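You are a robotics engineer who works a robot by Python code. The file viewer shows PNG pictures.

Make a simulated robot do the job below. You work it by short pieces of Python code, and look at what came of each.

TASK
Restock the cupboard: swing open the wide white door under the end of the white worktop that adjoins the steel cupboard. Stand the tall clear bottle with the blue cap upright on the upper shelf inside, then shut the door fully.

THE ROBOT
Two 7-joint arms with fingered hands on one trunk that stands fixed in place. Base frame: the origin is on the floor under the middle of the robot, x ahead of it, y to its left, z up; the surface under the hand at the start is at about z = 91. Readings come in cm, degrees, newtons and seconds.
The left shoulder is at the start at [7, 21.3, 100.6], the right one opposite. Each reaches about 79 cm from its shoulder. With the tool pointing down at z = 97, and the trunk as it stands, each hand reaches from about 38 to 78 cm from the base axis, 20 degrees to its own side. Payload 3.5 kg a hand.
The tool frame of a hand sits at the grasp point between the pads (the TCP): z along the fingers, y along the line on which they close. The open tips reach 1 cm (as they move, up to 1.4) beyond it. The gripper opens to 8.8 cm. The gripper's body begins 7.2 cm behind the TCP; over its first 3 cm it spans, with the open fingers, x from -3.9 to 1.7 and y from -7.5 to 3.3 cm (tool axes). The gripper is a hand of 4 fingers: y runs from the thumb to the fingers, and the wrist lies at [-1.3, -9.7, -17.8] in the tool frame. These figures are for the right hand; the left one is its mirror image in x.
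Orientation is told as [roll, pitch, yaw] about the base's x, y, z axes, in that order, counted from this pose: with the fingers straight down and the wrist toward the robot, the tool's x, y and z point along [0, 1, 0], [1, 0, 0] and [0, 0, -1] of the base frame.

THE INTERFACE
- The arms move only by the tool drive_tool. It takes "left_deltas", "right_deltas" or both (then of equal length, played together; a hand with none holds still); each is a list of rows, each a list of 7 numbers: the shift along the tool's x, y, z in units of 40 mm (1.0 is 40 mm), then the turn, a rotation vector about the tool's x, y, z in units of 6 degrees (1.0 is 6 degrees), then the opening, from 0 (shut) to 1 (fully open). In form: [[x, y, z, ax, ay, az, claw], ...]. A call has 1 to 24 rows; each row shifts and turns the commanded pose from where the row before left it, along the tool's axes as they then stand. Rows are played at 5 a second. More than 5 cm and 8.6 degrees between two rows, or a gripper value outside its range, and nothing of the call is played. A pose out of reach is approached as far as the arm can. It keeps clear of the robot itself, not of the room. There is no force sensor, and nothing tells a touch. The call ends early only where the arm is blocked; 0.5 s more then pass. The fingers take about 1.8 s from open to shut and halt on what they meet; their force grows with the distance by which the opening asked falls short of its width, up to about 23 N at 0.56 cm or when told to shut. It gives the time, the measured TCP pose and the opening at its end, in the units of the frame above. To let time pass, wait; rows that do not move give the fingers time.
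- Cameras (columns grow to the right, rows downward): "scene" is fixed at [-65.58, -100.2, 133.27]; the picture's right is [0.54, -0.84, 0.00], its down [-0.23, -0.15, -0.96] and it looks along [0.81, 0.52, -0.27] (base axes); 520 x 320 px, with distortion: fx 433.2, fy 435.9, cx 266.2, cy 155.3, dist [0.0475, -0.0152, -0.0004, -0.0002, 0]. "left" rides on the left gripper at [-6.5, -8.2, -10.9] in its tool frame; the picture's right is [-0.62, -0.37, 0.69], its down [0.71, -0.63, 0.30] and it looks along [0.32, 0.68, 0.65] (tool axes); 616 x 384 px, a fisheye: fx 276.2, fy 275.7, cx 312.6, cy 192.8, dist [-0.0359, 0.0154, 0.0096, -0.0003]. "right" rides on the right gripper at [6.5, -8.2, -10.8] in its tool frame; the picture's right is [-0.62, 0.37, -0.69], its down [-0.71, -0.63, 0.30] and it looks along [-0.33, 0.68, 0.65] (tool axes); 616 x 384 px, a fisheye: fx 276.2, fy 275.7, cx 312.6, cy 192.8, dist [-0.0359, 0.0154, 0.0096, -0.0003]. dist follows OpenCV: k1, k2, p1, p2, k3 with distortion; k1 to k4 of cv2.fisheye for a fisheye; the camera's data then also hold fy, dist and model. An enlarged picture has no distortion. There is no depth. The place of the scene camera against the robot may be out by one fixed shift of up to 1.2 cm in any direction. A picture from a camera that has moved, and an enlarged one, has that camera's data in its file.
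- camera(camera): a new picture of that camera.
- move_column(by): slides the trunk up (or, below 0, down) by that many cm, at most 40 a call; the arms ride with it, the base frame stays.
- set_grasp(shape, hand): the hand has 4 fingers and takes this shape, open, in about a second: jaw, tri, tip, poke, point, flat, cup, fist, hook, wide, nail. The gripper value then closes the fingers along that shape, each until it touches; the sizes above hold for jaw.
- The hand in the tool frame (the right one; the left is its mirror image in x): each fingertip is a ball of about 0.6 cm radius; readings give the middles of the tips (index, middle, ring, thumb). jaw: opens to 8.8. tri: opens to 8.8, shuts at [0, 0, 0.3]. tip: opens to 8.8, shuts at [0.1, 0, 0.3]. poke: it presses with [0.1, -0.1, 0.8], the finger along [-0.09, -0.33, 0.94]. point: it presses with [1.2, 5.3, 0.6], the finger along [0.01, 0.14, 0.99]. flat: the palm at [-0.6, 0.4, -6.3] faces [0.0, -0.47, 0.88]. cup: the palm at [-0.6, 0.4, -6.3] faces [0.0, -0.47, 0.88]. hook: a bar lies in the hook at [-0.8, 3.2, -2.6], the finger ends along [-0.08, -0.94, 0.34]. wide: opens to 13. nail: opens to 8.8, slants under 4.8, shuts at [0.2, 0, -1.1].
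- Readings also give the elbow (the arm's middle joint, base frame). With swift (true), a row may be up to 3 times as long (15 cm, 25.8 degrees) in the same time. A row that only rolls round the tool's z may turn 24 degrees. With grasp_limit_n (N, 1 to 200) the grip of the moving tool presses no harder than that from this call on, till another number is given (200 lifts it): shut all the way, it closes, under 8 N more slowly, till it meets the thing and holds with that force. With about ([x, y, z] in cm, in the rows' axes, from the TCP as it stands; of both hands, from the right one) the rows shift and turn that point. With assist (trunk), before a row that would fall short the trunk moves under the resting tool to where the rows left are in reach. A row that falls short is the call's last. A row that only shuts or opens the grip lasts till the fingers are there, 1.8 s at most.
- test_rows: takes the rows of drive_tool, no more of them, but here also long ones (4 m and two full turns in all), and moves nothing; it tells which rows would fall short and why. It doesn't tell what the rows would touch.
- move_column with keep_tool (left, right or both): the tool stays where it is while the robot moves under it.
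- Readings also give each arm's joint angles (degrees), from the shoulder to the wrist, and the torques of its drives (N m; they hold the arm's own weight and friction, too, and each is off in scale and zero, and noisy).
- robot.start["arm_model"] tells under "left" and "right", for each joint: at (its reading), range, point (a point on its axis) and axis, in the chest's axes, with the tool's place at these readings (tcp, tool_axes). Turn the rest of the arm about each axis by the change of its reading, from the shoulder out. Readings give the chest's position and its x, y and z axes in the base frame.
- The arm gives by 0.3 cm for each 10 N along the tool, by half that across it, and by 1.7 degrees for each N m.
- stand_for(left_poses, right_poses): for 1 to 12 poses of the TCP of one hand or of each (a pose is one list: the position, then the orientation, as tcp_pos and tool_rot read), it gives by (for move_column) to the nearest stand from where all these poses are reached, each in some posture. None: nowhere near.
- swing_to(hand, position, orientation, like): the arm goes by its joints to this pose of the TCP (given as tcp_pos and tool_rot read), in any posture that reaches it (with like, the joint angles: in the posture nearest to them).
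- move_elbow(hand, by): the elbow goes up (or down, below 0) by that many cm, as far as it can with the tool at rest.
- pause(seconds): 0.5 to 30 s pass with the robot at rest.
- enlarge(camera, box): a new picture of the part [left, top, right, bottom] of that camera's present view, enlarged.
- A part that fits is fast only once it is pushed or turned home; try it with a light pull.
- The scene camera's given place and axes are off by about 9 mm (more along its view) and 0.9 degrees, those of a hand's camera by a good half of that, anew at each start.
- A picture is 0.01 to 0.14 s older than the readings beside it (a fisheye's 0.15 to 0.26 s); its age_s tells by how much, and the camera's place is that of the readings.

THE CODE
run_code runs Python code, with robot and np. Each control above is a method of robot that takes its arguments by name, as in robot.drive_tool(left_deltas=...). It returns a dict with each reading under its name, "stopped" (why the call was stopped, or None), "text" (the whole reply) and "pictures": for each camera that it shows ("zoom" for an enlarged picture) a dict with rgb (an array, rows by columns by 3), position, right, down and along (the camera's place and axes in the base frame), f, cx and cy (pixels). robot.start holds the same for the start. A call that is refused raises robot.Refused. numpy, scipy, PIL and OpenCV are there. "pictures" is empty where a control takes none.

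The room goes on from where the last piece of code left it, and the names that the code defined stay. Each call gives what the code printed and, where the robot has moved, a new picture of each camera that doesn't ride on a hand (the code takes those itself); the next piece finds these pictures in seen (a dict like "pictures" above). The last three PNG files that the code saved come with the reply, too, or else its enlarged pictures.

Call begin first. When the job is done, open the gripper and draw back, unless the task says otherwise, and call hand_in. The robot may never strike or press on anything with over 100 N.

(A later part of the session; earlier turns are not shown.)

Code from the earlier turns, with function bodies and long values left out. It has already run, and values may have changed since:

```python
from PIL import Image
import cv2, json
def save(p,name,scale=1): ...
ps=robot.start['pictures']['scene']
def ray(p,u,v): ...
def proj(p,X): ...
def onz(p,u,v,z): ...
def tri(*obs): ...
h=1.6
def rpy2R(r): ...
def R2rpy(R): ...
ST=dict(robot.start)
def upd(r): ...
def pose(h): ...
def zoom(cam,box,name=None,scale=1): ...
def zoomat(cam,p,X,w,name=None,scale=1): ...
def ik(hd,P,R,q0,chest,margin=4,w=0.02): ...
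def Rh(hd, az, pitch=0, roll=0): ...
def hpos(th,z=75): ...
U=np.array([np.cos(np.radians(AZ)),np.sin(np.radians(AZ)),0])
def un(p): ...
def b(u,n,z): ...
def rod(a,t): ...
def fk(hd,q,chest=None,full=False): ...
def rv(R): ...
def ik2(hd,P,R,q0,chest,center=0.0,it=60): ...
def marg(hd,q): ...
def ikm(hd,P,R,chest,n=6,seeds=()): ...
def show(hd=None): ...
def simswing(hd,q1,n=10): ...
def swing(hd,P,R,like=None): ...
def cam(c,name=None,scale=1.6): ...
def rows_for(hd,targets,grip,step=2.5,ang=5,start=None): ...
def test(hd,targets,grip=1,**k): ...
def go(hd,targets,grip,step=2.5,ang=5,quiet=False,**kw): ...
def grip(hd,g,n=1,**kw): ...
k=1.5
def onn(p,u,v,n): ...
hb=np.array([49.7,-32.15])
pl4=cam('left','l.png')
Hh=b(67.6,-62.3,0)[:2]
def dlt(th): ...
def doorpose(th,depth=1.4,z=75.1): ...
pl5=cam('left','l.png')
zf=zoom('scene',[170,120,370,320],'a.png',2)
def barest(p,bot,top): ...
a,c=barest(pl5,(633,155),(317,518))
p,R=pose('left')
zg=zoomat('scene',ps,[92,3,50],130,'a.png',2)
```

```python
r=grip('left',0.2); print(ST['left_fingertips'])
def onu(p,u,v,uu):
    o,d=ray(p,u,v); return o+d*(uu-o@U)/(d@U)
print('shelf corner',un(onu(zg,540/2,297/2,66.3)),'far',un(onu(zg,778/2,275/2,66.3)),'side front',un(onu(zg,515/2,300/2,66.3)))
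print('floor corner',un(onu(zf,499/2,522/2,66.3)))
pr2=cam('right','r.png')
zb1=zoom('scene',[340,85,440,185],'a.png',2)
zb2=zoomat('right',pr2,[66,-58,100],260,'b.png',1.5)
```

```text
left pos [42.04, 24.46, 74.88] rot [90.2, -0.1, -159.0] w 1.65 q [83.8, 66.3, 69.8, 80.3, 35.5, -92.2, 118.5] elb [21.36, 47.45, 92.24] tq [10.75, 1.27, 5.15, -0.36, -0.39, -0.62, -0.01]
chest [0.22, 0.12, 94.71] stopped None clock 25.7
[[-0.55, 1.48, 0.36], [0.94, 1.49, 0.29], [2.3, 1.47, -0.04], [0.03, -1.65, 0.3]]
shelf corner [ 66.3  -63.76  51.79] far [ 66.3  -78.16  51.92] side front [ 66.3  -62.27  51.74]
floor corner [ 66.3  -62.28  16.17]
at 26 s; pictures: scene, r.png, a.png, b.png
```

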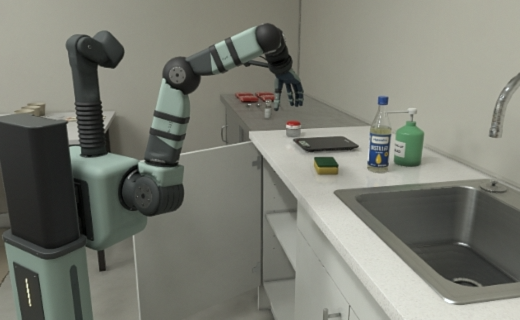

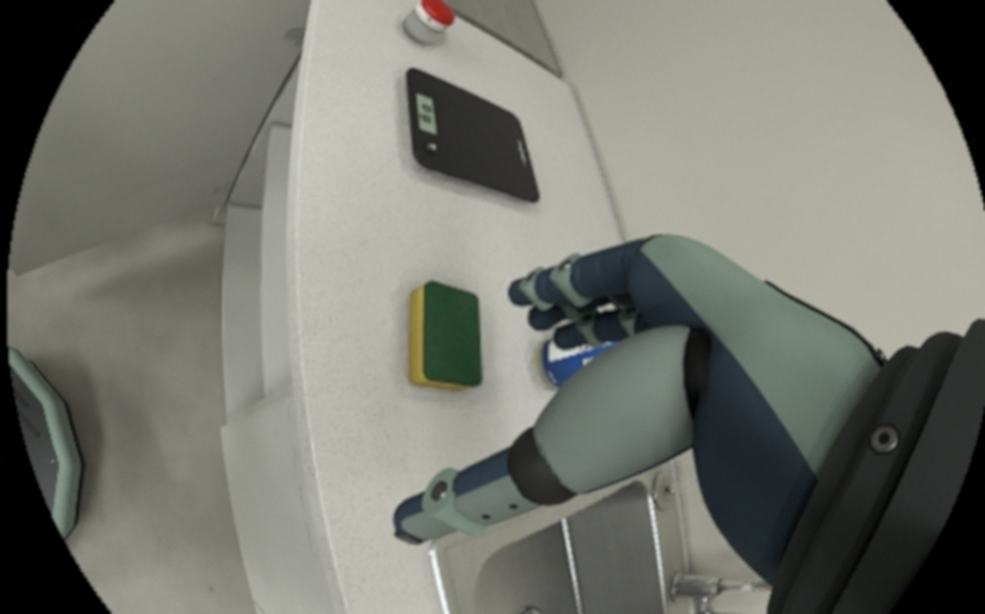

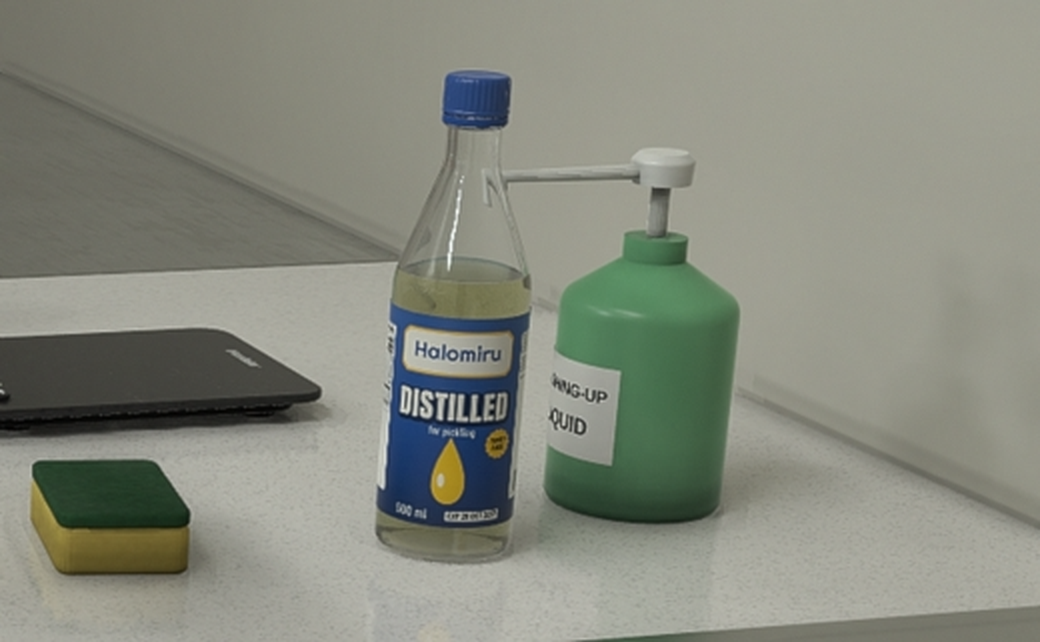

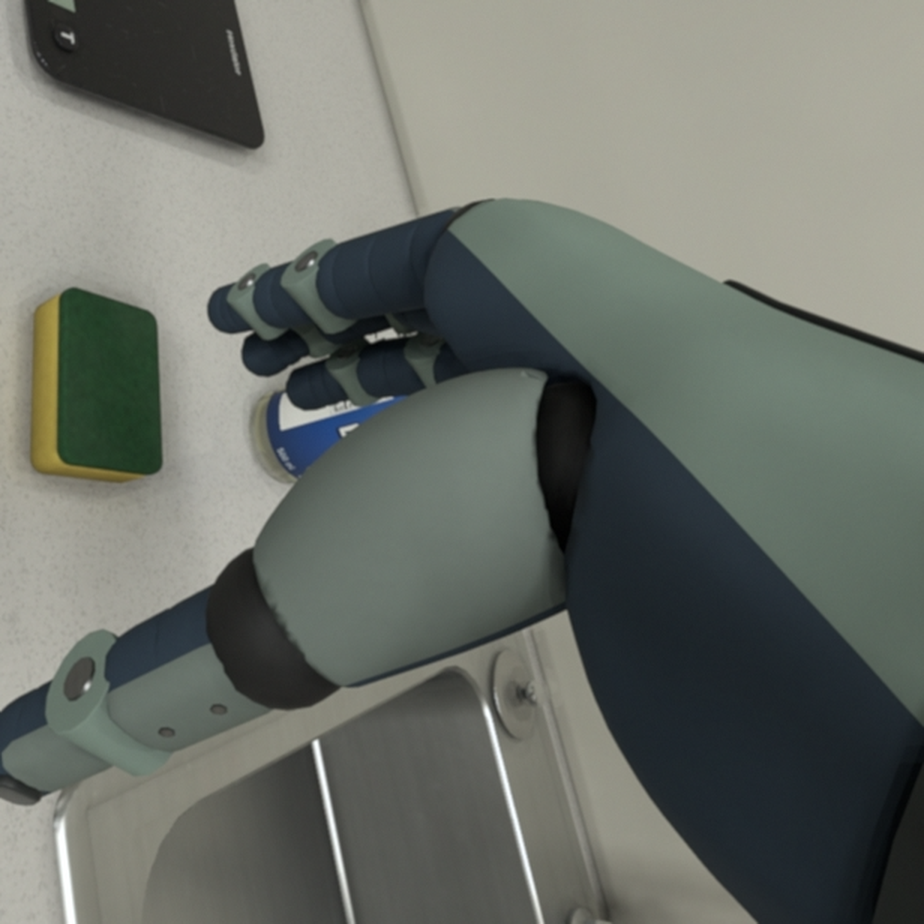

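```python
PLh,RLh=pose('left')
for cz in (65,72,80,88,95,102,108):
    q,e=ik2('left',PLh,RLh,ST['left_joint angles'],[0.2,0,cz],center=0.1); print('left',cz,q.round(0),round(e,1),fk('left',q,[0.2,0,cz],True)[2][3].round(0))
def plan(hd,path,q0=None):
    P,R,cz=path[0]
    o=ikm(hd,P,R,[0.2,0,cz],n=14) if q0 is None else [(0,np.array(q0,float))]
    sq=[]
    for m_,q in o:
        if any(np.abs(q-x).max()<30 for x in sq): continue
        sq.append(q); print('start',round(m_),q.round(0))
        for P,R,cz in path:
            q,e=ik2(hd,np.array(P,float),R,q,[0.2,0,cz],center=0.1); F=fk(hd,q,[0.2,0,cz],True)[2]
            print('   ',un(P).round(0),cz,q.round(0),'e',round(e,1),'m',round(marg(hd,q)),'elb un',un(F[3]).round(0),'wr un',un(F[5]).round(0))
pt=15
path=[(np.array([67,-58,101.5]),Rh('right',-15,pt),100),(np.array([55,-54,101.5]),Rh('right',-15,pt),100),(np.array([62,-48,110]),Rh('right',-10,pt),100),(b(20,-62,108),Rh('right',5,pt),100),(b(33,-48,106),Rh('right',25,pt),100),
(b(35,-48,92),Rh('right',25,pt),94),(b(35,-48,80),Rh('right',25,pt),88),(b(35,-48,67),Rh('right',25,pt),82),(b(33,-60,66),Rh('right',18,pt),82),(b(30,-75,64),Rh('right',10,pt),82)]
plan('right',path)
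```

```text
left 65 [101.  70. 109.  83.  61. -92. 150.] 0.0 [19. 48. 68.]
left 72 [ 92.  73. 106.  89.  53. -91. 145.] 0.0 [18. 49. 73.]
left 80 [ 91.  75.  91.  90.  45. -91. 137.] 0.0 [18. 49. 80.]
left 88 [ 90.  71.  76.  87.  39. -91. 126.] 0.0 [19. 48. 87.]
left 95 [ 83.  66.  70.  80.  33. -92. 120.] 0.0 [21. 47. 92.]
left 102 [ 73.  59.  67.  69.  26. -95. 116.] 0.0 [24. 45. 96.]
left 108 [ 63.  51.  67.  55.  18. -99. 116.] 0.0 [25. 42. 98.]
start 49 [97. 60. 96. 67. 35. 59.  9.]
    [  7. -88. 102.] 100 [98. 60. 95. 67. 35. 59. 10.] e 0.0 m 49 elb un [-15. -49. 103.] wr un [  6. -68. 105.]
    [  1. -77. 102.] 100 [ 95.  73. 109. 101.  83.  69.  50.] e 0.0 m 1 elb un [-21. -47. 102.] wr un [  1. -57. 105.]
    [ 10. -78. 110.] 100 [122.  55.  85.  84.  80.  58.  48.] e 0.0 m 4 elb un [-14. -48. 110.] wr un [  8. -58. 113.]
    [ 20. -62. 108.] 100 [159.  20.  29. 116.  67.  28. 100.] e 0.0 m 11 elb un [ -7. -35. 126.] wr un [ 13. -43. 111.]
    [ 33. -48. 106.] 100 [154.   6.  45. 118.  67.  28. 107.] e 0.0 m 16 elb un [ -0. -31. 126.] wr un [ 20. -33. 109.]
    [ 35. -48.  92.] 94 [144.  -5.  39. 117.  68.  35. 121.] e 0.0 m 16 elb un [  7. -30. 116.] wr un [ 22. -33.  95.]
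    [ 35. -48.  80.] 88 [134. -11.  34. 116.  72.  41. 132.] e 0.0 m 12 elb un [ 11. -30. 106.] wr un [ 22. -33.  83.]
    [ 35. -48.  67.] 82 [121. -16.  29. 110.  78.  46. 142.] e 0.0 m 6 elb un [ 15. -31.  94.] wr un [ 22. -33.  70.]
    [ 33. -60.  66.] 82 [116.   4.  27.  97.  60.  53. 112.] e 0.0 m 24 elb un [  9. -40.  93.] wr un [ 22. -43.  69.]
    [ 30. -75.  64.] 82 [107.  13.  17.  71.  33.  43.  88.] e 0.0 m 36 elb un [  6. -44.  88.] wr un [ 21. -57.  67.]
start 39 [123.  51.  50.  65.  45.  44.  42.]
    [  7. -88. 102.] 100 [122.  51.  52.  65.  45.  45.  41.] e 0.0 m 39 elb un [-12. -48. 109.] wr un [  6. -68. 105.]
    [  1. -77. 102.] 100 [143.  65.  45. 102.  76.  57.  66.] e 0.0 m 8 elb un [-21. -46. 110.] wr un [  1. -57. 105.]
    [ 10. -78. 110.] 100 [146.  44.  41.  87.  69.  39.  65.] e 0.0 m 15 elb un [-13. -44. 117.] wr un [  8. -58. 113.]
    [ 20. -62. 108.] 100 [159.  20.  28. 116.  67.  28. 100.] e 0.0 m 11 elb un [ -7. -35. 126.] wr un [ 13. -43. 111.]
    [ 33. -48. 106.] 100 [154.   6.  45. 118.  67.  28. 107.] e 0.0 m 16 elb un [ -0. -31. 126.] wr un [ 20. -33. 109.]
    [ 35. -48.  92.] 94 [144.  -5.  39. 117.  68.  35. 121.] e 0.0 m 16 elb un [  7. -30. 116.] wr un [ 22. -33.  95.]
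    [ 35. -48.  80.] 88 [134. -11.  34. 116.  72.  41. 132.] e 0.0 m 12 elb un [ 11. -30. 106.] wr un [ 22. -33.  83.]
    [ 35. -48.  67.] 82 [121. -16.  29. 110.  78.  46. 142.] e 0.0 m 6 elb un [ 15. -31.  94.] wr un [ 22. -33.  70.]
    [ 33. -60.  66.] 82 [116.   4.  27.  97.  60.  53. 112.] e 0.0 m 24 elb un [  9. -40.  93.] wr un [ 22. -43.  69.]
    [ 30. -75.  64.] 82 [107.  13.  17.  71.  33.  43.  88.] e 0.0 m 36 elb un [  6. -44.  88.] wr un [ 21. -57.  67.]
start 38 [132.  20. -11.  68.  33.  15.  92.]
    [  7. -88. 102.] 100 [132.  20. -10.  68.  33.  15.  92.] e 0.0 m 38 elb un [ -1. -43. 116.] wr un [  6. -68. 105.]
    [  1. -77. 102.] 100 [152.  14. -19. 108.  35.  31. 104.] e 0.0 m 18 elb un [ -4. -37. 124.] wr un [  1. -57. 105.]
    [ 10. -78. 110.] 100 [154.   7. -12.  93.  35.  14.  97.] e 0.0 m 16 elb un [ -2. -34. 125.] wr un [  8. -58. 113.]
    [ 20. -62. 108.] 100 [163.  11.  19. 117.  57.  25. 104.] e 0.0 m 7 elb un [ -5. -31. 127.] wr un [ 13. -43. 111.]
    [ 33. -48. 106.] 100 [154.   6.  45. 118.  66.  28. 107.] e 0.0 m 16 elb un [ -0. -31. 126.] wr un [ 20. -33. 109.]
    [ 35. -48.  92.] 94 [144.  -5.  39. 117.  68.  35. 121.] e 0.0 m 16 elb un [  7. -30. 116.] wr un [ 22. -33.  95.]
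    [ 35. -48.  80.] 88 [134. -11.  34. 116.  72.  41. 132.] e 0.0 m 12 elb un [ 11. -30. 106.] wr un [ 22. -33.  83.]
    [ 35. -48.  67.] 82 [121. -16.  29. 110.  78.  46. 142.] e 0.0 m 6 elb un [ 15. -31.  94.] wr un [ 22. -33.  70.]
    [ 33. -60.  66.] 82 [116.   4.  27.  97.  60.  53. 112.] e 0.0 m 24 elb un [  9. -40.  93.] wr un [ 22. -43.  69.]
    [ 30. -75.  64.] 82 [107.  13.  17.  71.  33.  43.  88.] e 0.0 m 36 elb un [  6. -44.  88.] wr un [ 21. -57.  67.]
start 20 [116.  -3. -57.  71.   4.   5. 134.]
    [  7. -88. 102.] 100 [121.   0. -47.  71.  10.   5. 126.] e 0.0 m 23 elb un [  7. -40. 113.] wr un [  6. -68. 105.]
    [  1. -77. 102.] 100 [144.  -2. -34. 109.  20.  26. 117.] e 0.0 m 21 elb un [  3. -34. 123.] wr un [  1. -57. 105.]
    [ 10. -78. 110.] 100 [151.  -1. -22.  94.  25.  10. 105.] e 0.0 m 19 elb un [  2. -32. 125.] wr un [  8. -58. 113.]
    [ 20. -62. 108.] 100 [164.   7.  15. 118.  52.  23. 105.] e 0.0 m 6 elb un [ -4. -29. 128.] wr un [ 13. -43. 111.]
    [ 33. -48. 106.] 100 [155.   6.  45. 118.  66.  28. 108.] e 0.0 m 15 elb un [ -0. -31. 126.] wr un [ 20. -33. 109.]
    [ 35. -48.  92.] 94 [144.  -5.  39. 117.  68.  35. 121.] e 0.0 m 16 elb un [  7. -30. 116.] wr un [ 22. -33.  95.]
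    [ 35. -48.  80.] 88 [134. -11.  34. 116.  72.  41. 132.] e 0.0 m 12 elb un [ 11. -30. 106.] wr un [ 22. -33.  83.]
    [ 35. -48.  67.] 82 [121. -16.  29. 110.  78.  46. 142.] e 0.0 m 6 elb un [ 15. -31.  94.] wr un [ 22. -33.  70.]
    [ 33. -60.  66.] 82 [116.   4.  27.  97.  60.  53. 112.] e 0.0 m 24 elb un [  9. -40.  93.] wr un [ 22. -43.  69.]
    [ 30. -75.  64.] 82 [107.  13.  17.  71.  33.  43.  88.] e 0.0 m 36 elb un [  6. -44.  88.] wr un [ 21. -57.  67.]
start 11 [  75.    1. -136.   66.  -39.   22. -161.]
    [  7. -88. 102.] 100 [  75.    1. -136.   66.  -39.   22. -161.] e 0.0 m 11 elb un [  9. -42.  95.] wr un [  6. -68. 105.]
    [  1. -77. 102.] 100 [  58.   -4. -146.  105.  -54.   43. -171.] e 1.2 m 1 elb un [  9. -38.  86.] wr un [  0. -57. 104.]
    [ 10. -78. 110.] 100 [  75.  -10. -146.   87.  -53.   31. -171.] e 3.0 m 1 elb un [ 13. -38.  95.] wr un [  9. -59. 111.]
    [ 20. -62. 108.] 100 [  55.  -22. -146.  123.  -30.   46. -171.] e 15.4 m 1 elb un [ 14. -30.  86.] wr un [  4. -50. 105.]
    [ 33. -48. 106.] 100 [  62.  -22. -146.  116.   83.  101.  -52.] e 8.6 m 1 elb un [ 15. -31.  89.] wr un [ 14. -42. 111.]
    [ 35. -48.  92.] 94 [  49.  -22. -146.  130.   83.  102.  -58.] e 13.2 m 1 elb un [ 13. -29.  78.] wr un [ 11. -40.  99.]
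    [ 35. -48.  80.] 88 [  40.  -22. -146.  131.   83.   95.  -58.] e 12.6 m 1 elb un [ 11. -27.  68.] wr un [ 11. -40.  89.]
    [ 35. -48.  67.] 82 [  31.  -22. -146.  130.   83.   87.  -56.] e 12.8 m 1 elb un [  9. -25.  59.] wr un [ 11. -40.  78.]
    [ 33. -60.  66.] 82 [  45.   -7. -146.  111.   83.   98.   18.] e 31.2 m 1 elb un [  8. -35.  63.] wr un [ 11. -48.  83.]
    [ 30. -75.  64.] 82 [  51.   12. -146.   91.   83.   90.   11.] e 28.2 m 1 elb un [  2. -42.  66.] wr un [  7. -58.  83.]
at 26 s; pictures: none, as the robot has not moved
```

```python
r=upd(robot.move_column(by=6,keep_tool='left')); show()
Pt=np.array([51,-46,114.]); Rt=Rh('right',-15,15)
q,e=ik2('right',Pt,Rt,[152,14,-19,108,35,31,104],ST['chest position'],center=0.1); print(q,e)
simswing('right',q)
test('right',[(Pt,Rt)])
```

```text
left pos [42.23, 24.3, 74.83] rot [90.2, -0.2, -159.0] w 1.68 q [76.6, 59.8, 67.0, 71.5, 32.7, -94.5, 112.2] elb [23.33, 45.61, 95.23] tq [11.79, 2.9, 4.81, -0.32, -0.24, -0.59, 0.04]
right pos [41.32, -38.24, 119.41] rot [0.0, 0.0, -0.1] w 8.78 q [169.9, 2.4, -60.4, 66.2, -82.8, -51.1, 29.9] elb [13.94, -25.21, 128.78] tq [8.27, -5.25, -0.36, -5.53, 0.23, 0.39, 0.02]
chest [0.28, 0.01, 100.41] stopped None clock 27.2
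[168.4  -13.44 -26.43 116.42  23.06   8.95 109.04] 4.322062729257126e-14
0.0 tcp [ 41. -38. 120.] un [  3. -56. 120.] elb [ 14. -25. 129.] wr [ 31. -39. 138.]
0.1 tcp [ 45. -37. 120.] un [  6. -58. 120.] elb [ 14. -24. 129.] wr [ 33. -39. 136.]
0.2 tcp [ 48. -36. 120.] un [  9. -60. 120.] elb [ 14. -23. 129.] wr [ 35. -39. 135.]
0.3 tcp [ 51. -37. 120.] un [ 11. -62. 120.] elb [ 14. -22. 129.] wr [ 36. -38. 133.]
0.4 tcp [ 54. -37. 119.] un [ 12. -64. 119.] elb [ 14. -21. 129.] wr [ 37. -38. 131.]
0.5 tcp [ 55. -39. 118.] un [ 12. -66. 118.] elb [ 15. -20. 129.] wr [ 38. -37. 129.]
0.6 tcp [ 56. -40. 117.] un [ 11. -68. 117.] elb [ 15. -19. 129.] wr [ 39. -36. 126.]
0.7 tcp [ 56. -42. 116.] un [ 10. -69. 116.] elb [ 15. -18. 129.] wr [ 39. -35. 124.]
0.8 tcp [ 55. -44. 115.] un [  8. -70. 115.] elb [ 15. -17. 129.] wr [ 38. -34. 122.]
0.9 tcp [ 53. -45. 114.] un [  6. -69. 114.] elb [ 15. -16. 129.] wr [ 38. -33. 119.]
1.0 tcp [ 51. -46. 114.] un [  4. -69. 114.] elb [ 15. -16. 128.] wr [ 37. -32. 117.]
Traceback (most recent call last):
  File "code23", line 6, in <module>
    test('right',[(Pt,Rt)])
    ~~~~^^^^^^^^^^^^^^^^^^^
  File "code13", line 13, in test
    rows=rows_for(hd,targets,grip,**k); r=robot.test_rows(**{hd+'_deltas':rows}); print(r['text']); return r
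                                          ~~~~~~~~~~~~~~~^^^^^^^^^^^^^^^^^^^^^^^
Refused: the rows must be a list of 1 to 24 entries
at 27 s; pictures: scene
```

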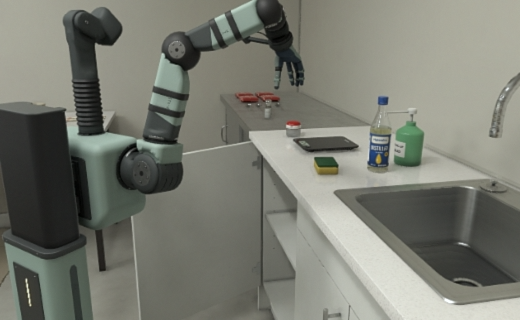

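```python
Pt=np.array([53,-48,110.]); Rt=Rh('right',-15,15)
q,e=ik2('right',Pt,Rt,[152,14,-19,108,35,31,104],ST['chest position']); print(q,e)
r=swing('right',Pt,Rt,q)
upd(robot.pause(seconds=0.5)); show()
pr3=cam('right','r.png')
zb3=zoomat('right',pr3,[67,-58,102],300,'b.png',1.5)
```

```text
[165.89   4.17 -13.68 113.7   40.22  18.45 104.44] 2.1865206508133523e-06
right pos [53.03, -48.03, 110.06] rot [74.9, -0.1, -105.1] w 8.76 q [166.3, 3.7, -14.0, 114.4, 40.0, 18.4, 104.9] elb [16.61, -23.68, 128.56] tq [11.33, -3.28, -0.45, -5.33, 0.45, 0.72, -0.1]
chest [0.34, -0.04, 100.6] stopped None clock 30.9
left pos [42.25, 24.37, 74.83] rot [90.2, -0.1, -159.0] w 1.68 q [76.4, 59.7, 67.0, 71.3, 32.6, -94.5, 112.1] elb [23.28, 45.27, 95.38] tq [11.29, 2.64, 4.44, -0.67, -0.31, -0.65, 0.01]
right pos [53.03, -48.04, 110.07] rot [74.9, -0.1, -105.1] w 8.76 q [166.3, 3.7, -14.0, 114.3, 40.0, 18.4, 104.9] elb [16.61, -23.68, 128.56] tq [10.71, -3.69, -0.17, -5.74, 0.48, 0.69, -0.04]
chest [0.35, -0.03, 100.6] stopped None clock 31.4
at 31 s; pictures: scene, r.png, b.png
```

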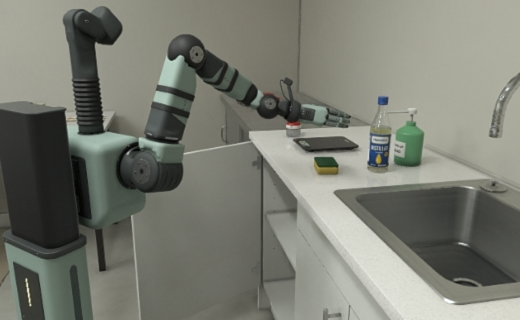

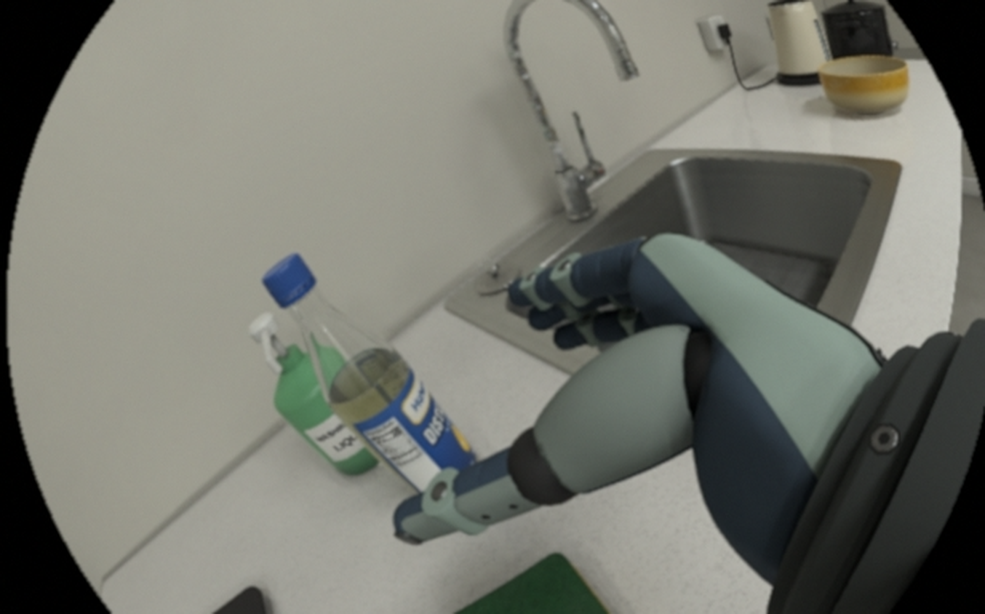

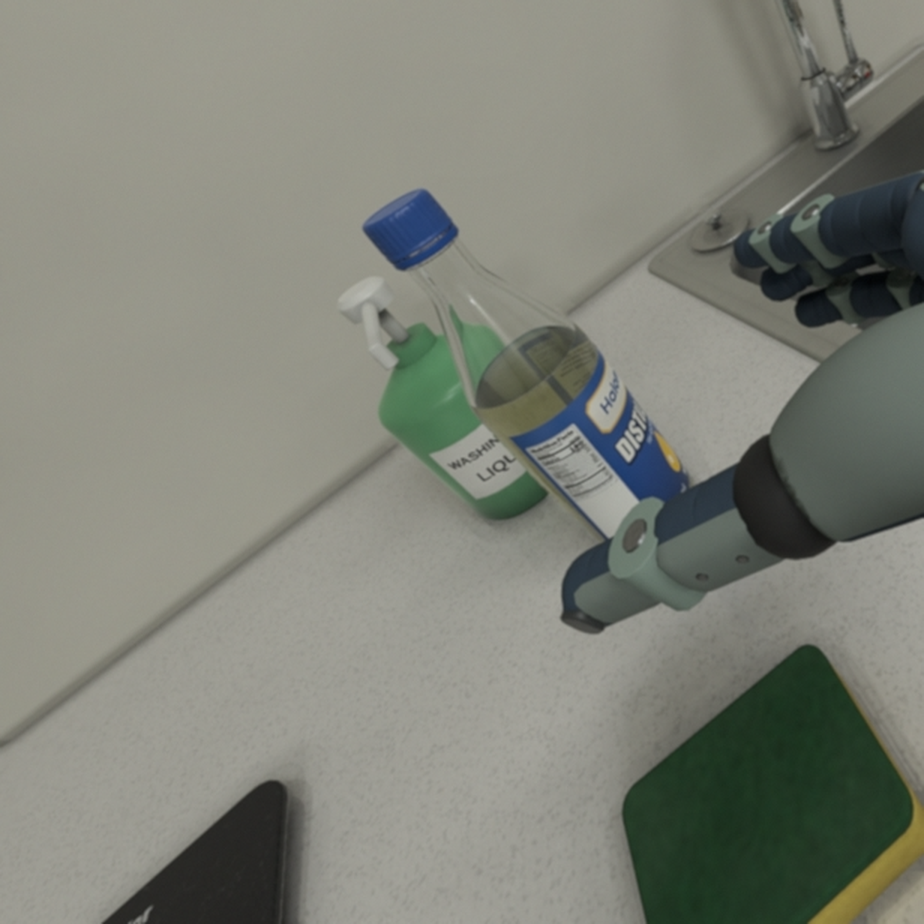

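```python
zs1=zoom('scene',[290,85,430,171],'a.png',2)
p,R=pose('right'); tipsR1=[p+R@t for t in ST['right_fingertips']]
print([proj(zs1,t)*2 for t in tipsR1])
print('cap',tri((zb3,397/k,210/k),(zb1,477/2,77/2)))
r=go('right',[(np.array([54,-58,107.]),Rh('right',-3,15))],1.0)
upd(robot.pause(seconds=0.5))
pr4=cam('right','r.png')
zb4=zoomat('right',pr4,[67,-58,102],330,'b.png',1.5)
```

```text
[array([440.65, 212.63]), array([436.19, 250.01]), array([421.54, 282.83]), array([241.54, 191.45])]
cap (array([ 67.44, -57.62, 114.09]), [0.35, 0.35])
right pos [54.14, -58.09, 106.9] rot [74.8, 0.0, -93.0] w 8.76 q [162.0, 17.1, -37.8, 103.5, 0.6, 26.1, 79.3] elb [17.65, -31.4, 126.45] tq [11.2, -9.47, 0.73, -5.77, 0.06, 0.76, -0.01]
chest [0.29, -0.12, 100.61] stopped None clock 33.0
err [ 0.14 -0.09 -0.1 ] 0.2
at 33 s; pictures: scene, a.png, r.png, b.png
```

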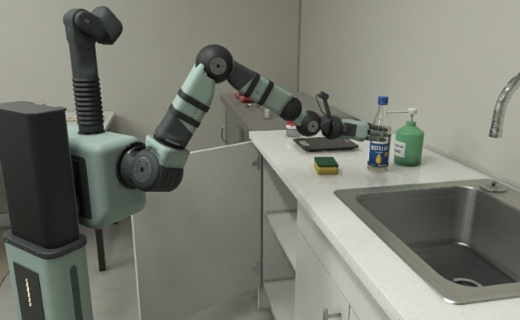

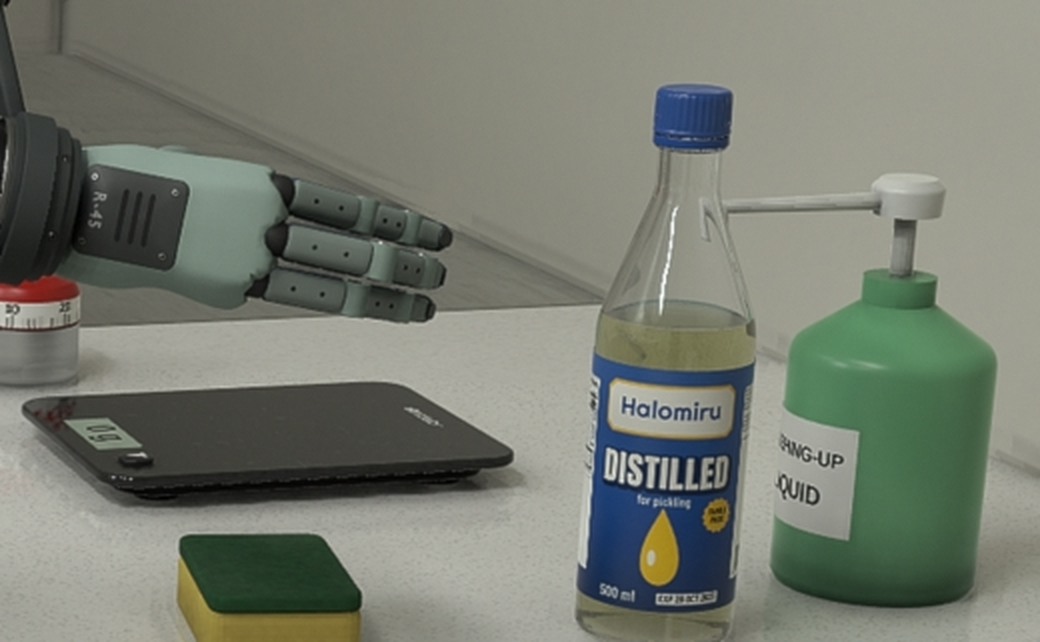

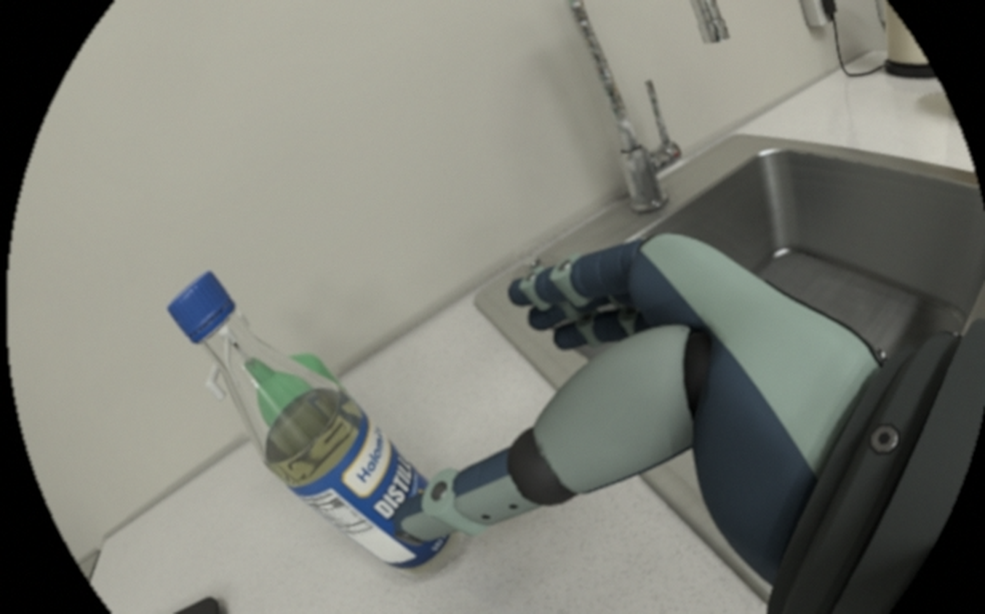

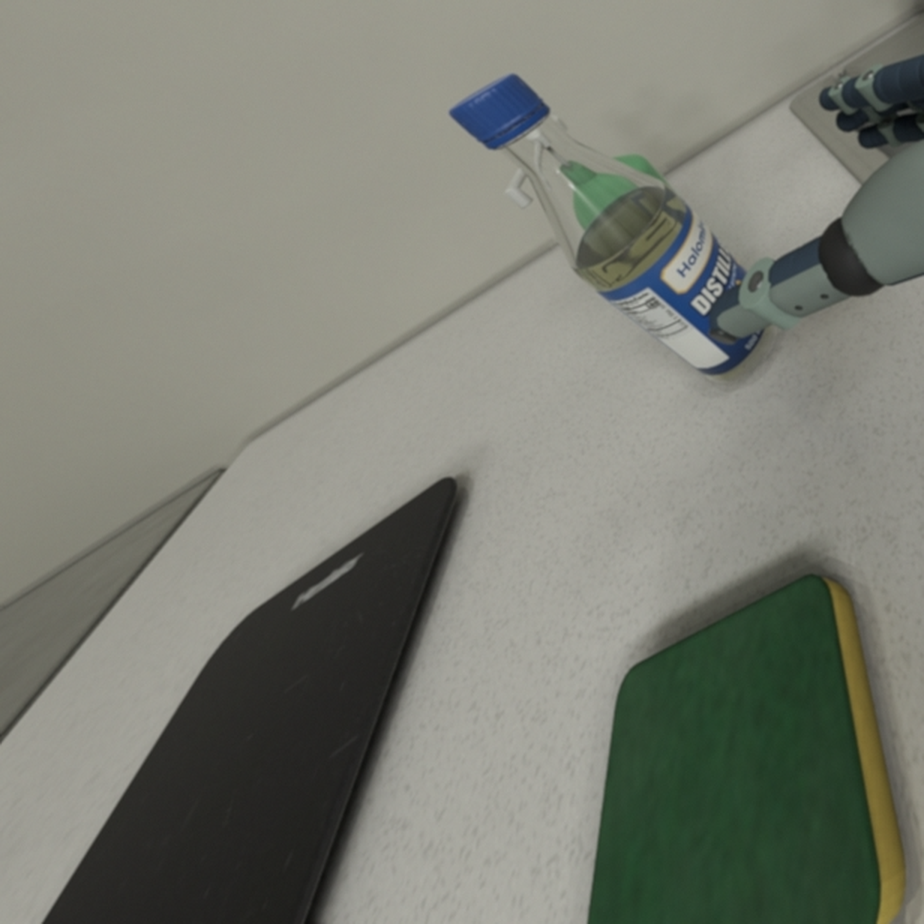

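```python
def sc(z):
    z=dict(z); z['position']=np.array(z['position'])+np.array([0,0,1.08])+0.17*np.array([0.54,-0.84,0]); return z
print([proj(sc(zs1),t)*2 for t in tipsR1])
oc=[(zb3,397/k,210/k),(zb4,483/k,93/k)]
print('cap top',tri(*oc),tri(*oc,(sc(zs1),694/2,90/2)))
ol=[(zb3,535/k,367/k),(zb4,620/k,226/k)]
print('liquid',tri(*ol),tri(*ol,(sc(zs1),677/2,316/2)))
osp=[(zb3,392/k,364/k),(zb4,526/k,202/k)]
print('spout tip',tri(*osp),tri(*osp,(sc(zs1),706/2,240/2)))
print('pump head',tri((zb3,360/k,293/k),(sc(zs1),908/2,182/2)))
print('base',onz(sc(zb1),443/2,541/2,91))
print('sponge corners',tri((zb3,812/k,643/k),(zb4,822/k,573/k)),tri((zb3,622/k,800/k),(zb4,622/k,675/k)))
print([onz(sc(zs1),u/2,v/2,94.3) for u,v in [(180,535),(322,535),(362,608),(205,612)]])
# diameter
X=tri(*ol)[0]; d=(X-np.array(zs1['position']))@np.array(zs1['along']); print('dia',(755-593)/2/zs1['f']*d)
print('cap dia',(733-655)/2/zs1['f']*d)
```

```text
[array([434.85, 240.  ]), array([430.41, 277.26]), array([415.78, 310.04]), array([236.48, 217.43])]
cap top (array([ 67.31, -57.47, 114.51]), [0.05, 0.05]) (array([ 67.63, -57.67, 114.6 ]), [0.2, 0.09, 0.26])
liquid (array([ 66.53, -57.04, 105.2 ]), [0.17, 0.17]) (array([ 67.25, -57.57, 104.96]), [0.39, 0.21, 0.41])
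spout tip (array([ 74.2 , -57.14, 107.52]), [0.06, 0.06]) (array([ 73.72, -56.89, 107.6 ]), [0.08, 0.17, 0.18])
pump head (array([ 80.59, -63.5 , 109.48]), [0.17, 0.17])
base [ 68.64 -57.37  91.  ]
sponge corners (array([ 56.04, -48.87,  93.92]), [0.01, 0.01]) (array([ 63.57, -43.63,  94.03]), [0.05, 0.05])
[array([ 60.22, -38.27,  94.3 ]), array([ 63.67, -43.6 ,  94.3 ]), array([ 54.48, -49.57,  94.3 ]), array([ 50.45, -44.35,  94.3 ])]
dia 6.848385987687352
cap dia 3.297371031108725
at 33 s; pictures: none, as the robot has not moved
```

```python
Bt=np.array([67.5,-57.6,101.0]); azb=-8
Rb=Rh('right',azb,15); zh=np.array([np.cos(np.radians(azb)),np.sin(np.radians(azb)),0])
r=upd(robot.set_grasp(shape='wide',hand='right')); print(ST['right_fingertips'],ST['right_grip_width'])
test('right',[(Bt-8*zh+[0,0,1],Rb),(Bt+1.3*zh,Rb)],0.85)
r=go('right',[(Bt-7*zh+[0,0,1],Rb)],0.85); print(ST['right_fingertips'])
upd(robot.pause(seconds=0.5))
pr5=cam('right','r.png')
zs2=zoom('scene',[290,85,430,171],'a.png',2)
def overlay(p,pts,name,scale=1.6):
    im=np.ascontiguousarray(np.array(Image.fromarray(p['rgb']).resize((int(p['rgb'].shape[1]*scale),int(p['rgb'].shape[0]*scale)),Image.LANCZOS)))
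    for X in pts:
        u,v=(proj(p,X)+0.5)*scale-0.5
        if np.isfinite(u) and abs(u)<5000 and abs(v)<5000: cv2.circle(im,(int(round(u)),int(round(v))),1,(255,0,0),-1)
    Image.fromarray(im).save(name)
def circ(c,r,n=36): return [np.array(c)+r*np.array([np.cos(a),np.sin(a),0]) for a in np.linspace(0,2*np.pi,n,endpoint=False)]
def bottlepts(x,y,z0): return circ([x,y,z0],3.3)+circ([x,y,z0+14],3.35)+circ([x,y,z0+23.6],1.6,16)
overlay(pr5,bottlepts(67.5,-57.6,91),'r.png')
```

```text
[[0.51, 6.97, -1.19], [-0.83, 6.82, -1.05], [-2.27, 6.73, -1.16], [-0.03, -6.96, -1.21]] 12.83
every row is in reach
right fingertips at the last pose, as now bent (base frame): [[66.7, -64.4, 101.9], [66.5, -64.3, 100.5], [66.0, -64.0, 99.2], [68.5, -50.5, 101.5]]
right pos [60.48, -56.58, 102.11] rot [75.5, 0.2, -98.0] w 11.07 q [144.7, 13.5, -27.7, 94.3, 15.9, 26.9, 97.8] elb [25.59, -29.61, 122.3] tq [14.06, -6.95, -0.99, -5.96, 0.39, 0.62, -0.01]
chest [0.3, -0.13, 100.58] stopped None clock 35.8
err [-0.09  0.05  0.11] 0.54
[[0.53, 5.92, -0.42], [-0.87, 6.09, -0.32], [-2.35, 6.17, -0.64], [0.05, -6.15, -0.51]]
at 36 s; pictures: scene, a.png, r.png
```

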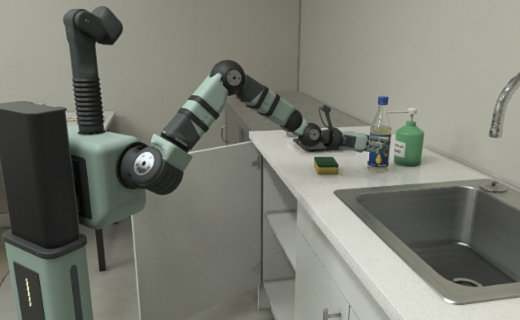

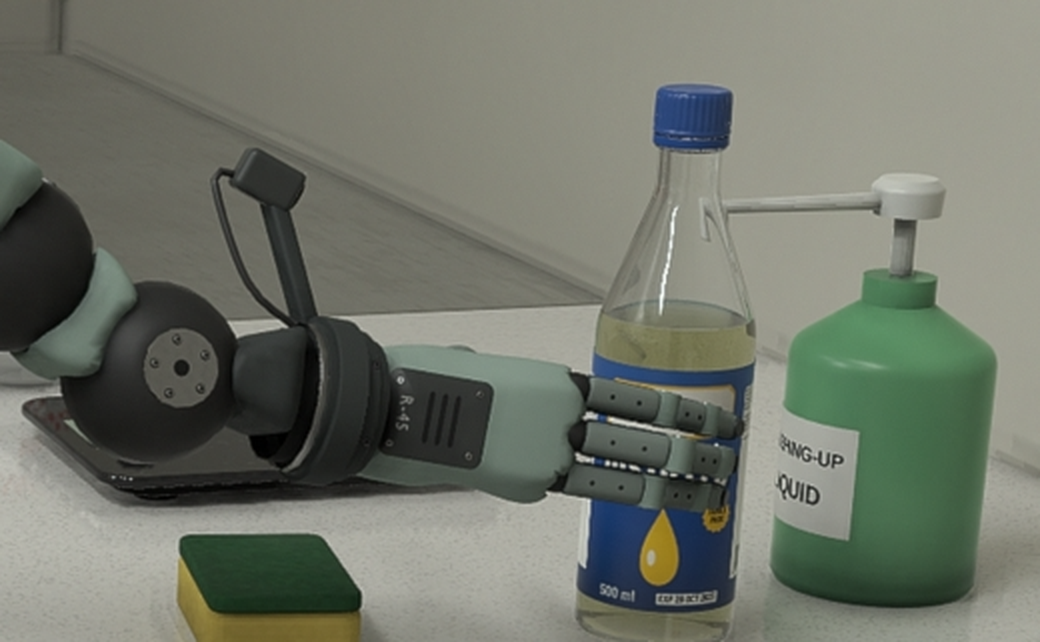

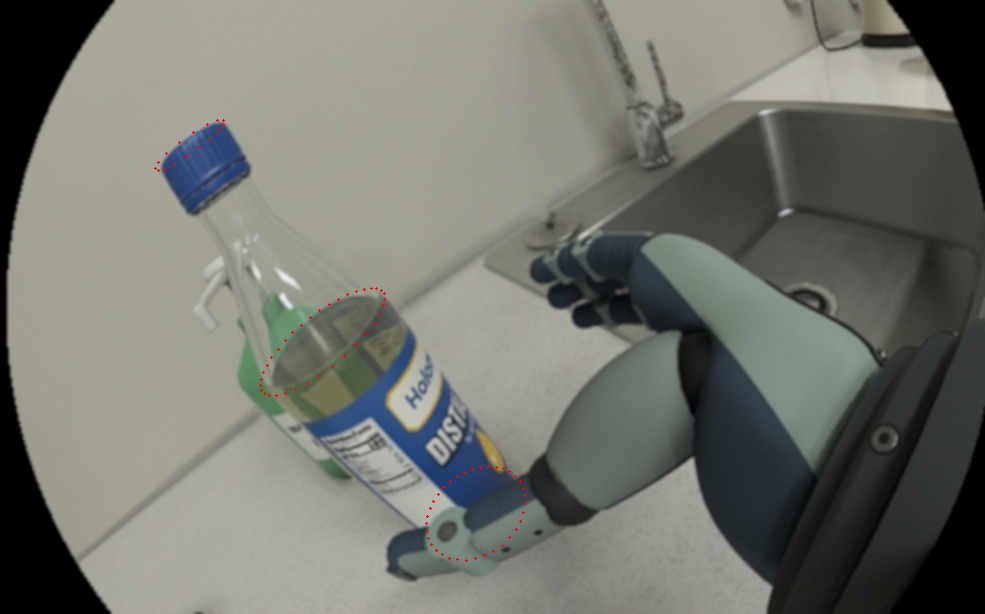

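```python
r=go('right',[(Bt+1.3*zh,Rb)],0.85,step=1.5)
upd(robot.pause(seconds=0.5))
pr6=cam('right'); overlay(pr6,bottlepts(67.5,-57.6,91),'b.png')
r=upd(robot.drive_tool(right_deltas=[[0,0,0,0,0,0,g] for g in (0.75,0.68,0.62,0.56,0.5,0.45)])); print(ST['right_grip_width'],ST['right_fingertips'])
r=grip('right',0.0); print(ST['right_fingertips'])
upd(robot.pause(seconds=0.5)); show('right'); print(ST['right_fingertips'])
pr7=cam('right'); overlay(pr7,bottlepts(67.5,-57.6,91),'r.png')
zs3=zoom('scene',[290,88,440,180],'a.png',2)
```

```text
right pos [68.67, -57.47, 100.79] rot [74.9, -0.2, -98.1] w 10.93 q [129.0, 15.6, -22.8, 68.8, 18.0, 15.1, 98.4] elb [30.65, -30.33, 116.28] tq [18.01, -5.79, -1.67, -6.02, 0.4, 0.75, -0.04]
chest [0.42, 0.02, 100.65] stopped None clock 38.0
err [-0.12  0.31 -0.21] 0.25
5.85 [[0.55, 4.04, 0.43], [-0.92, 3.84, 0.2], [-2.26, 3.79, 0.03], [-0.01, -3.15, 0.33]]
right pos [68.83, -57.75, 100.79] rot [75.0, -0.1, -98.2] w 5.0 q [129.1, 15.7, -22.9, 68.7, 18.0, 15.0, 98.3] elb [30.63, -30.17, 116.36] tq [18.53, -5.54, -2.34, -6.68, 0.61, 0.96, -0.05]
chest [0.37, -0.02, 100.54] stopped None clock 43.1
[[0.49, 3.49, 0.2], [-0.91, 3.64, 0.26], [-2.26, 3.79, 0.03], [0.08, -2.93, 0.15]]
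right pos [68.82, -57.74, 100.79] rot [75.0, -0.2, -98.1] w 4.9 q [129.1, 15.7, -22.9, 68.7, 17.9, 15.1, 98.3] elb [30.51, -30.36, 116.45] tq [19.27, -5.06, -2.4, -6.68, 0.6, 0.84, -0.04]
chest [0.36, -0.01, 100.54] stopped None clock 43.6
[[0.49, 3.49, 0.2], [-0.91, 3.64, 0.26], [-2.26, 3.79, 0.03], [0.08, -2.93, 0.15]]
at 44 s; pictures: scene, b.png, r.png, a.png
```

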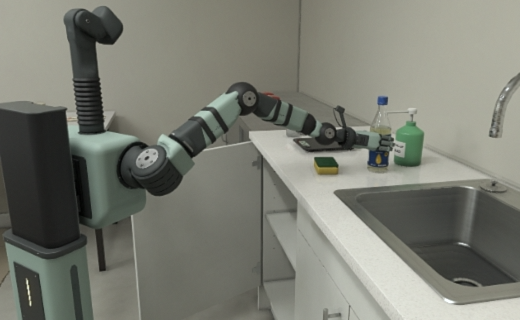

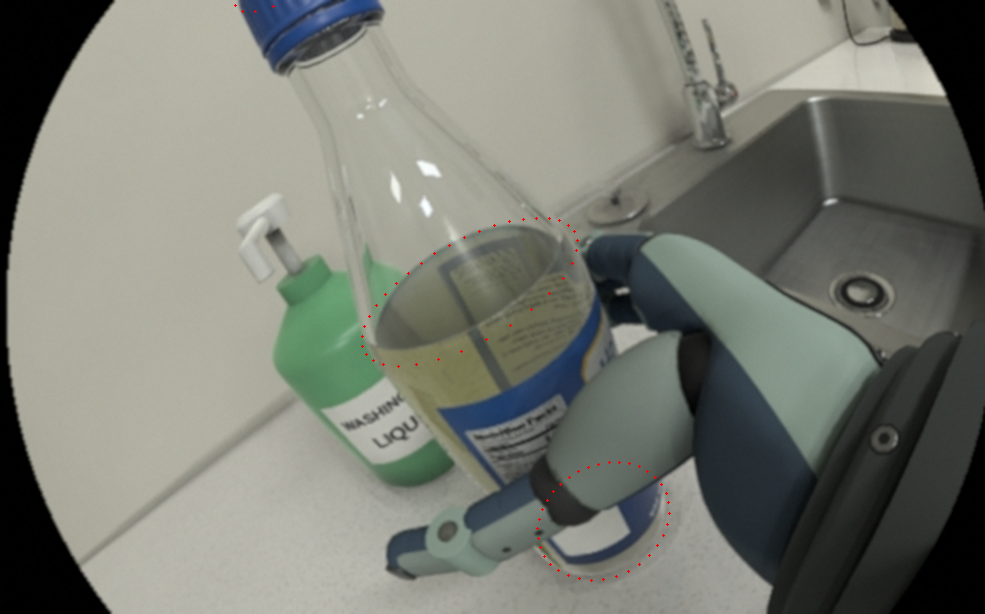

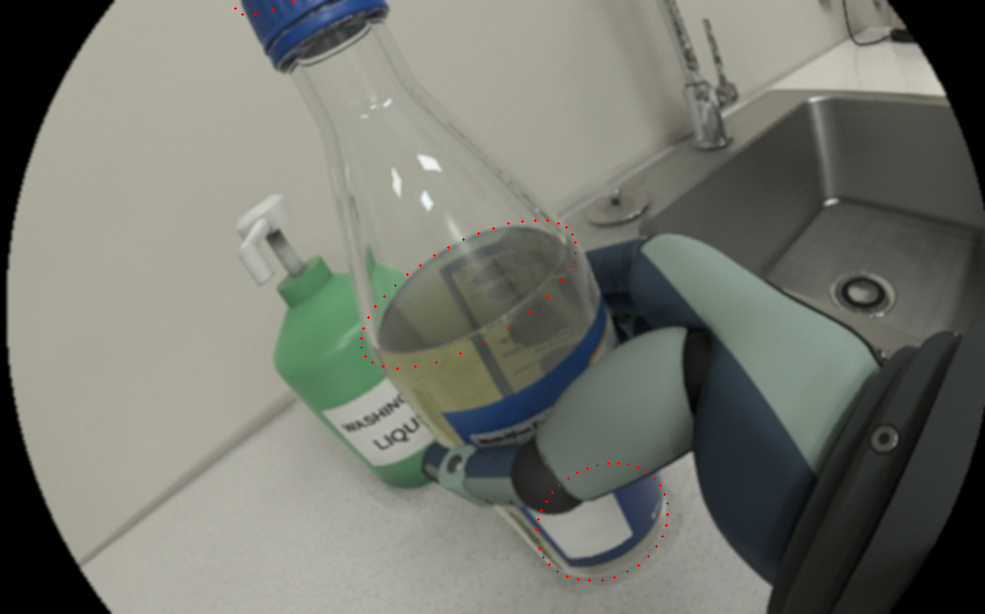

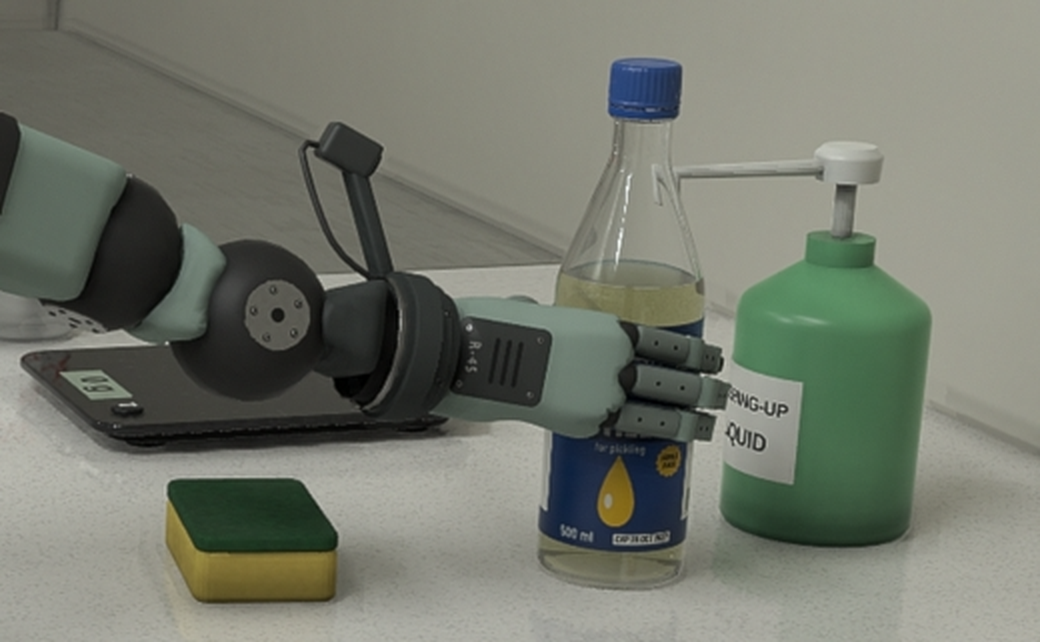

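```python
Pgr,Rgr=pose('right')
Bbase_tool=Rgr.T@(np.array([67.4,-57.6,91])-Pgr); Bup_tool=Rgr.T@np.array([0,0,1.]); print(Bbase_tool,Bup_tool)
def heldpts():
    p,R=pose('right'); return [p+R@(Rgr.T@(X-Pgr)) for X in bottlepts(67.4,-57.6,91)]
r=go('right',[(Pgr+[0,0,1.0],Rgr),(Pgr+[-0.5,0,3.5],Rgr)],0.0,step=0.8)
upd(robot.pause(seconds=1)); print(ST['right_fingertips'],ST['right_grip_width'])
pr8=cam('right'); overlay(pr8,heldpts(),'r.png')
zs4=zoom('scene',[290,80,440,172]); overlay(sc(zs4),heldpts(),'a.png',2)
```

```text
[-9.83  0.03  1.16] [ 0.97  0.   -0.26]
right pos [68.28, -57.71, 104.2] rot [75.0, -0.1, -98.1] w 4.91 q [133.8, 15.2, -23.9, 69.4, 17.1, 12.0, 95.9] elb [29.14, -30.18, 118.23] tq [22.06, -7.82, -2.44, -10.37, 0.66, 2.01, 0.06]
chest [0.5, -0.04, 100.67] stopped None clock 45.3
err [-0.04  0.03 -0.09] 0.1
[[0.36, 3.52, 0.29], [-0.91, 3.64, 0.26], [-2.42, 3.76, 0.02], [-0.09, -2.88, 0.28]] 4.91
at 46 s; pictures: scene, r.png, a.png
```

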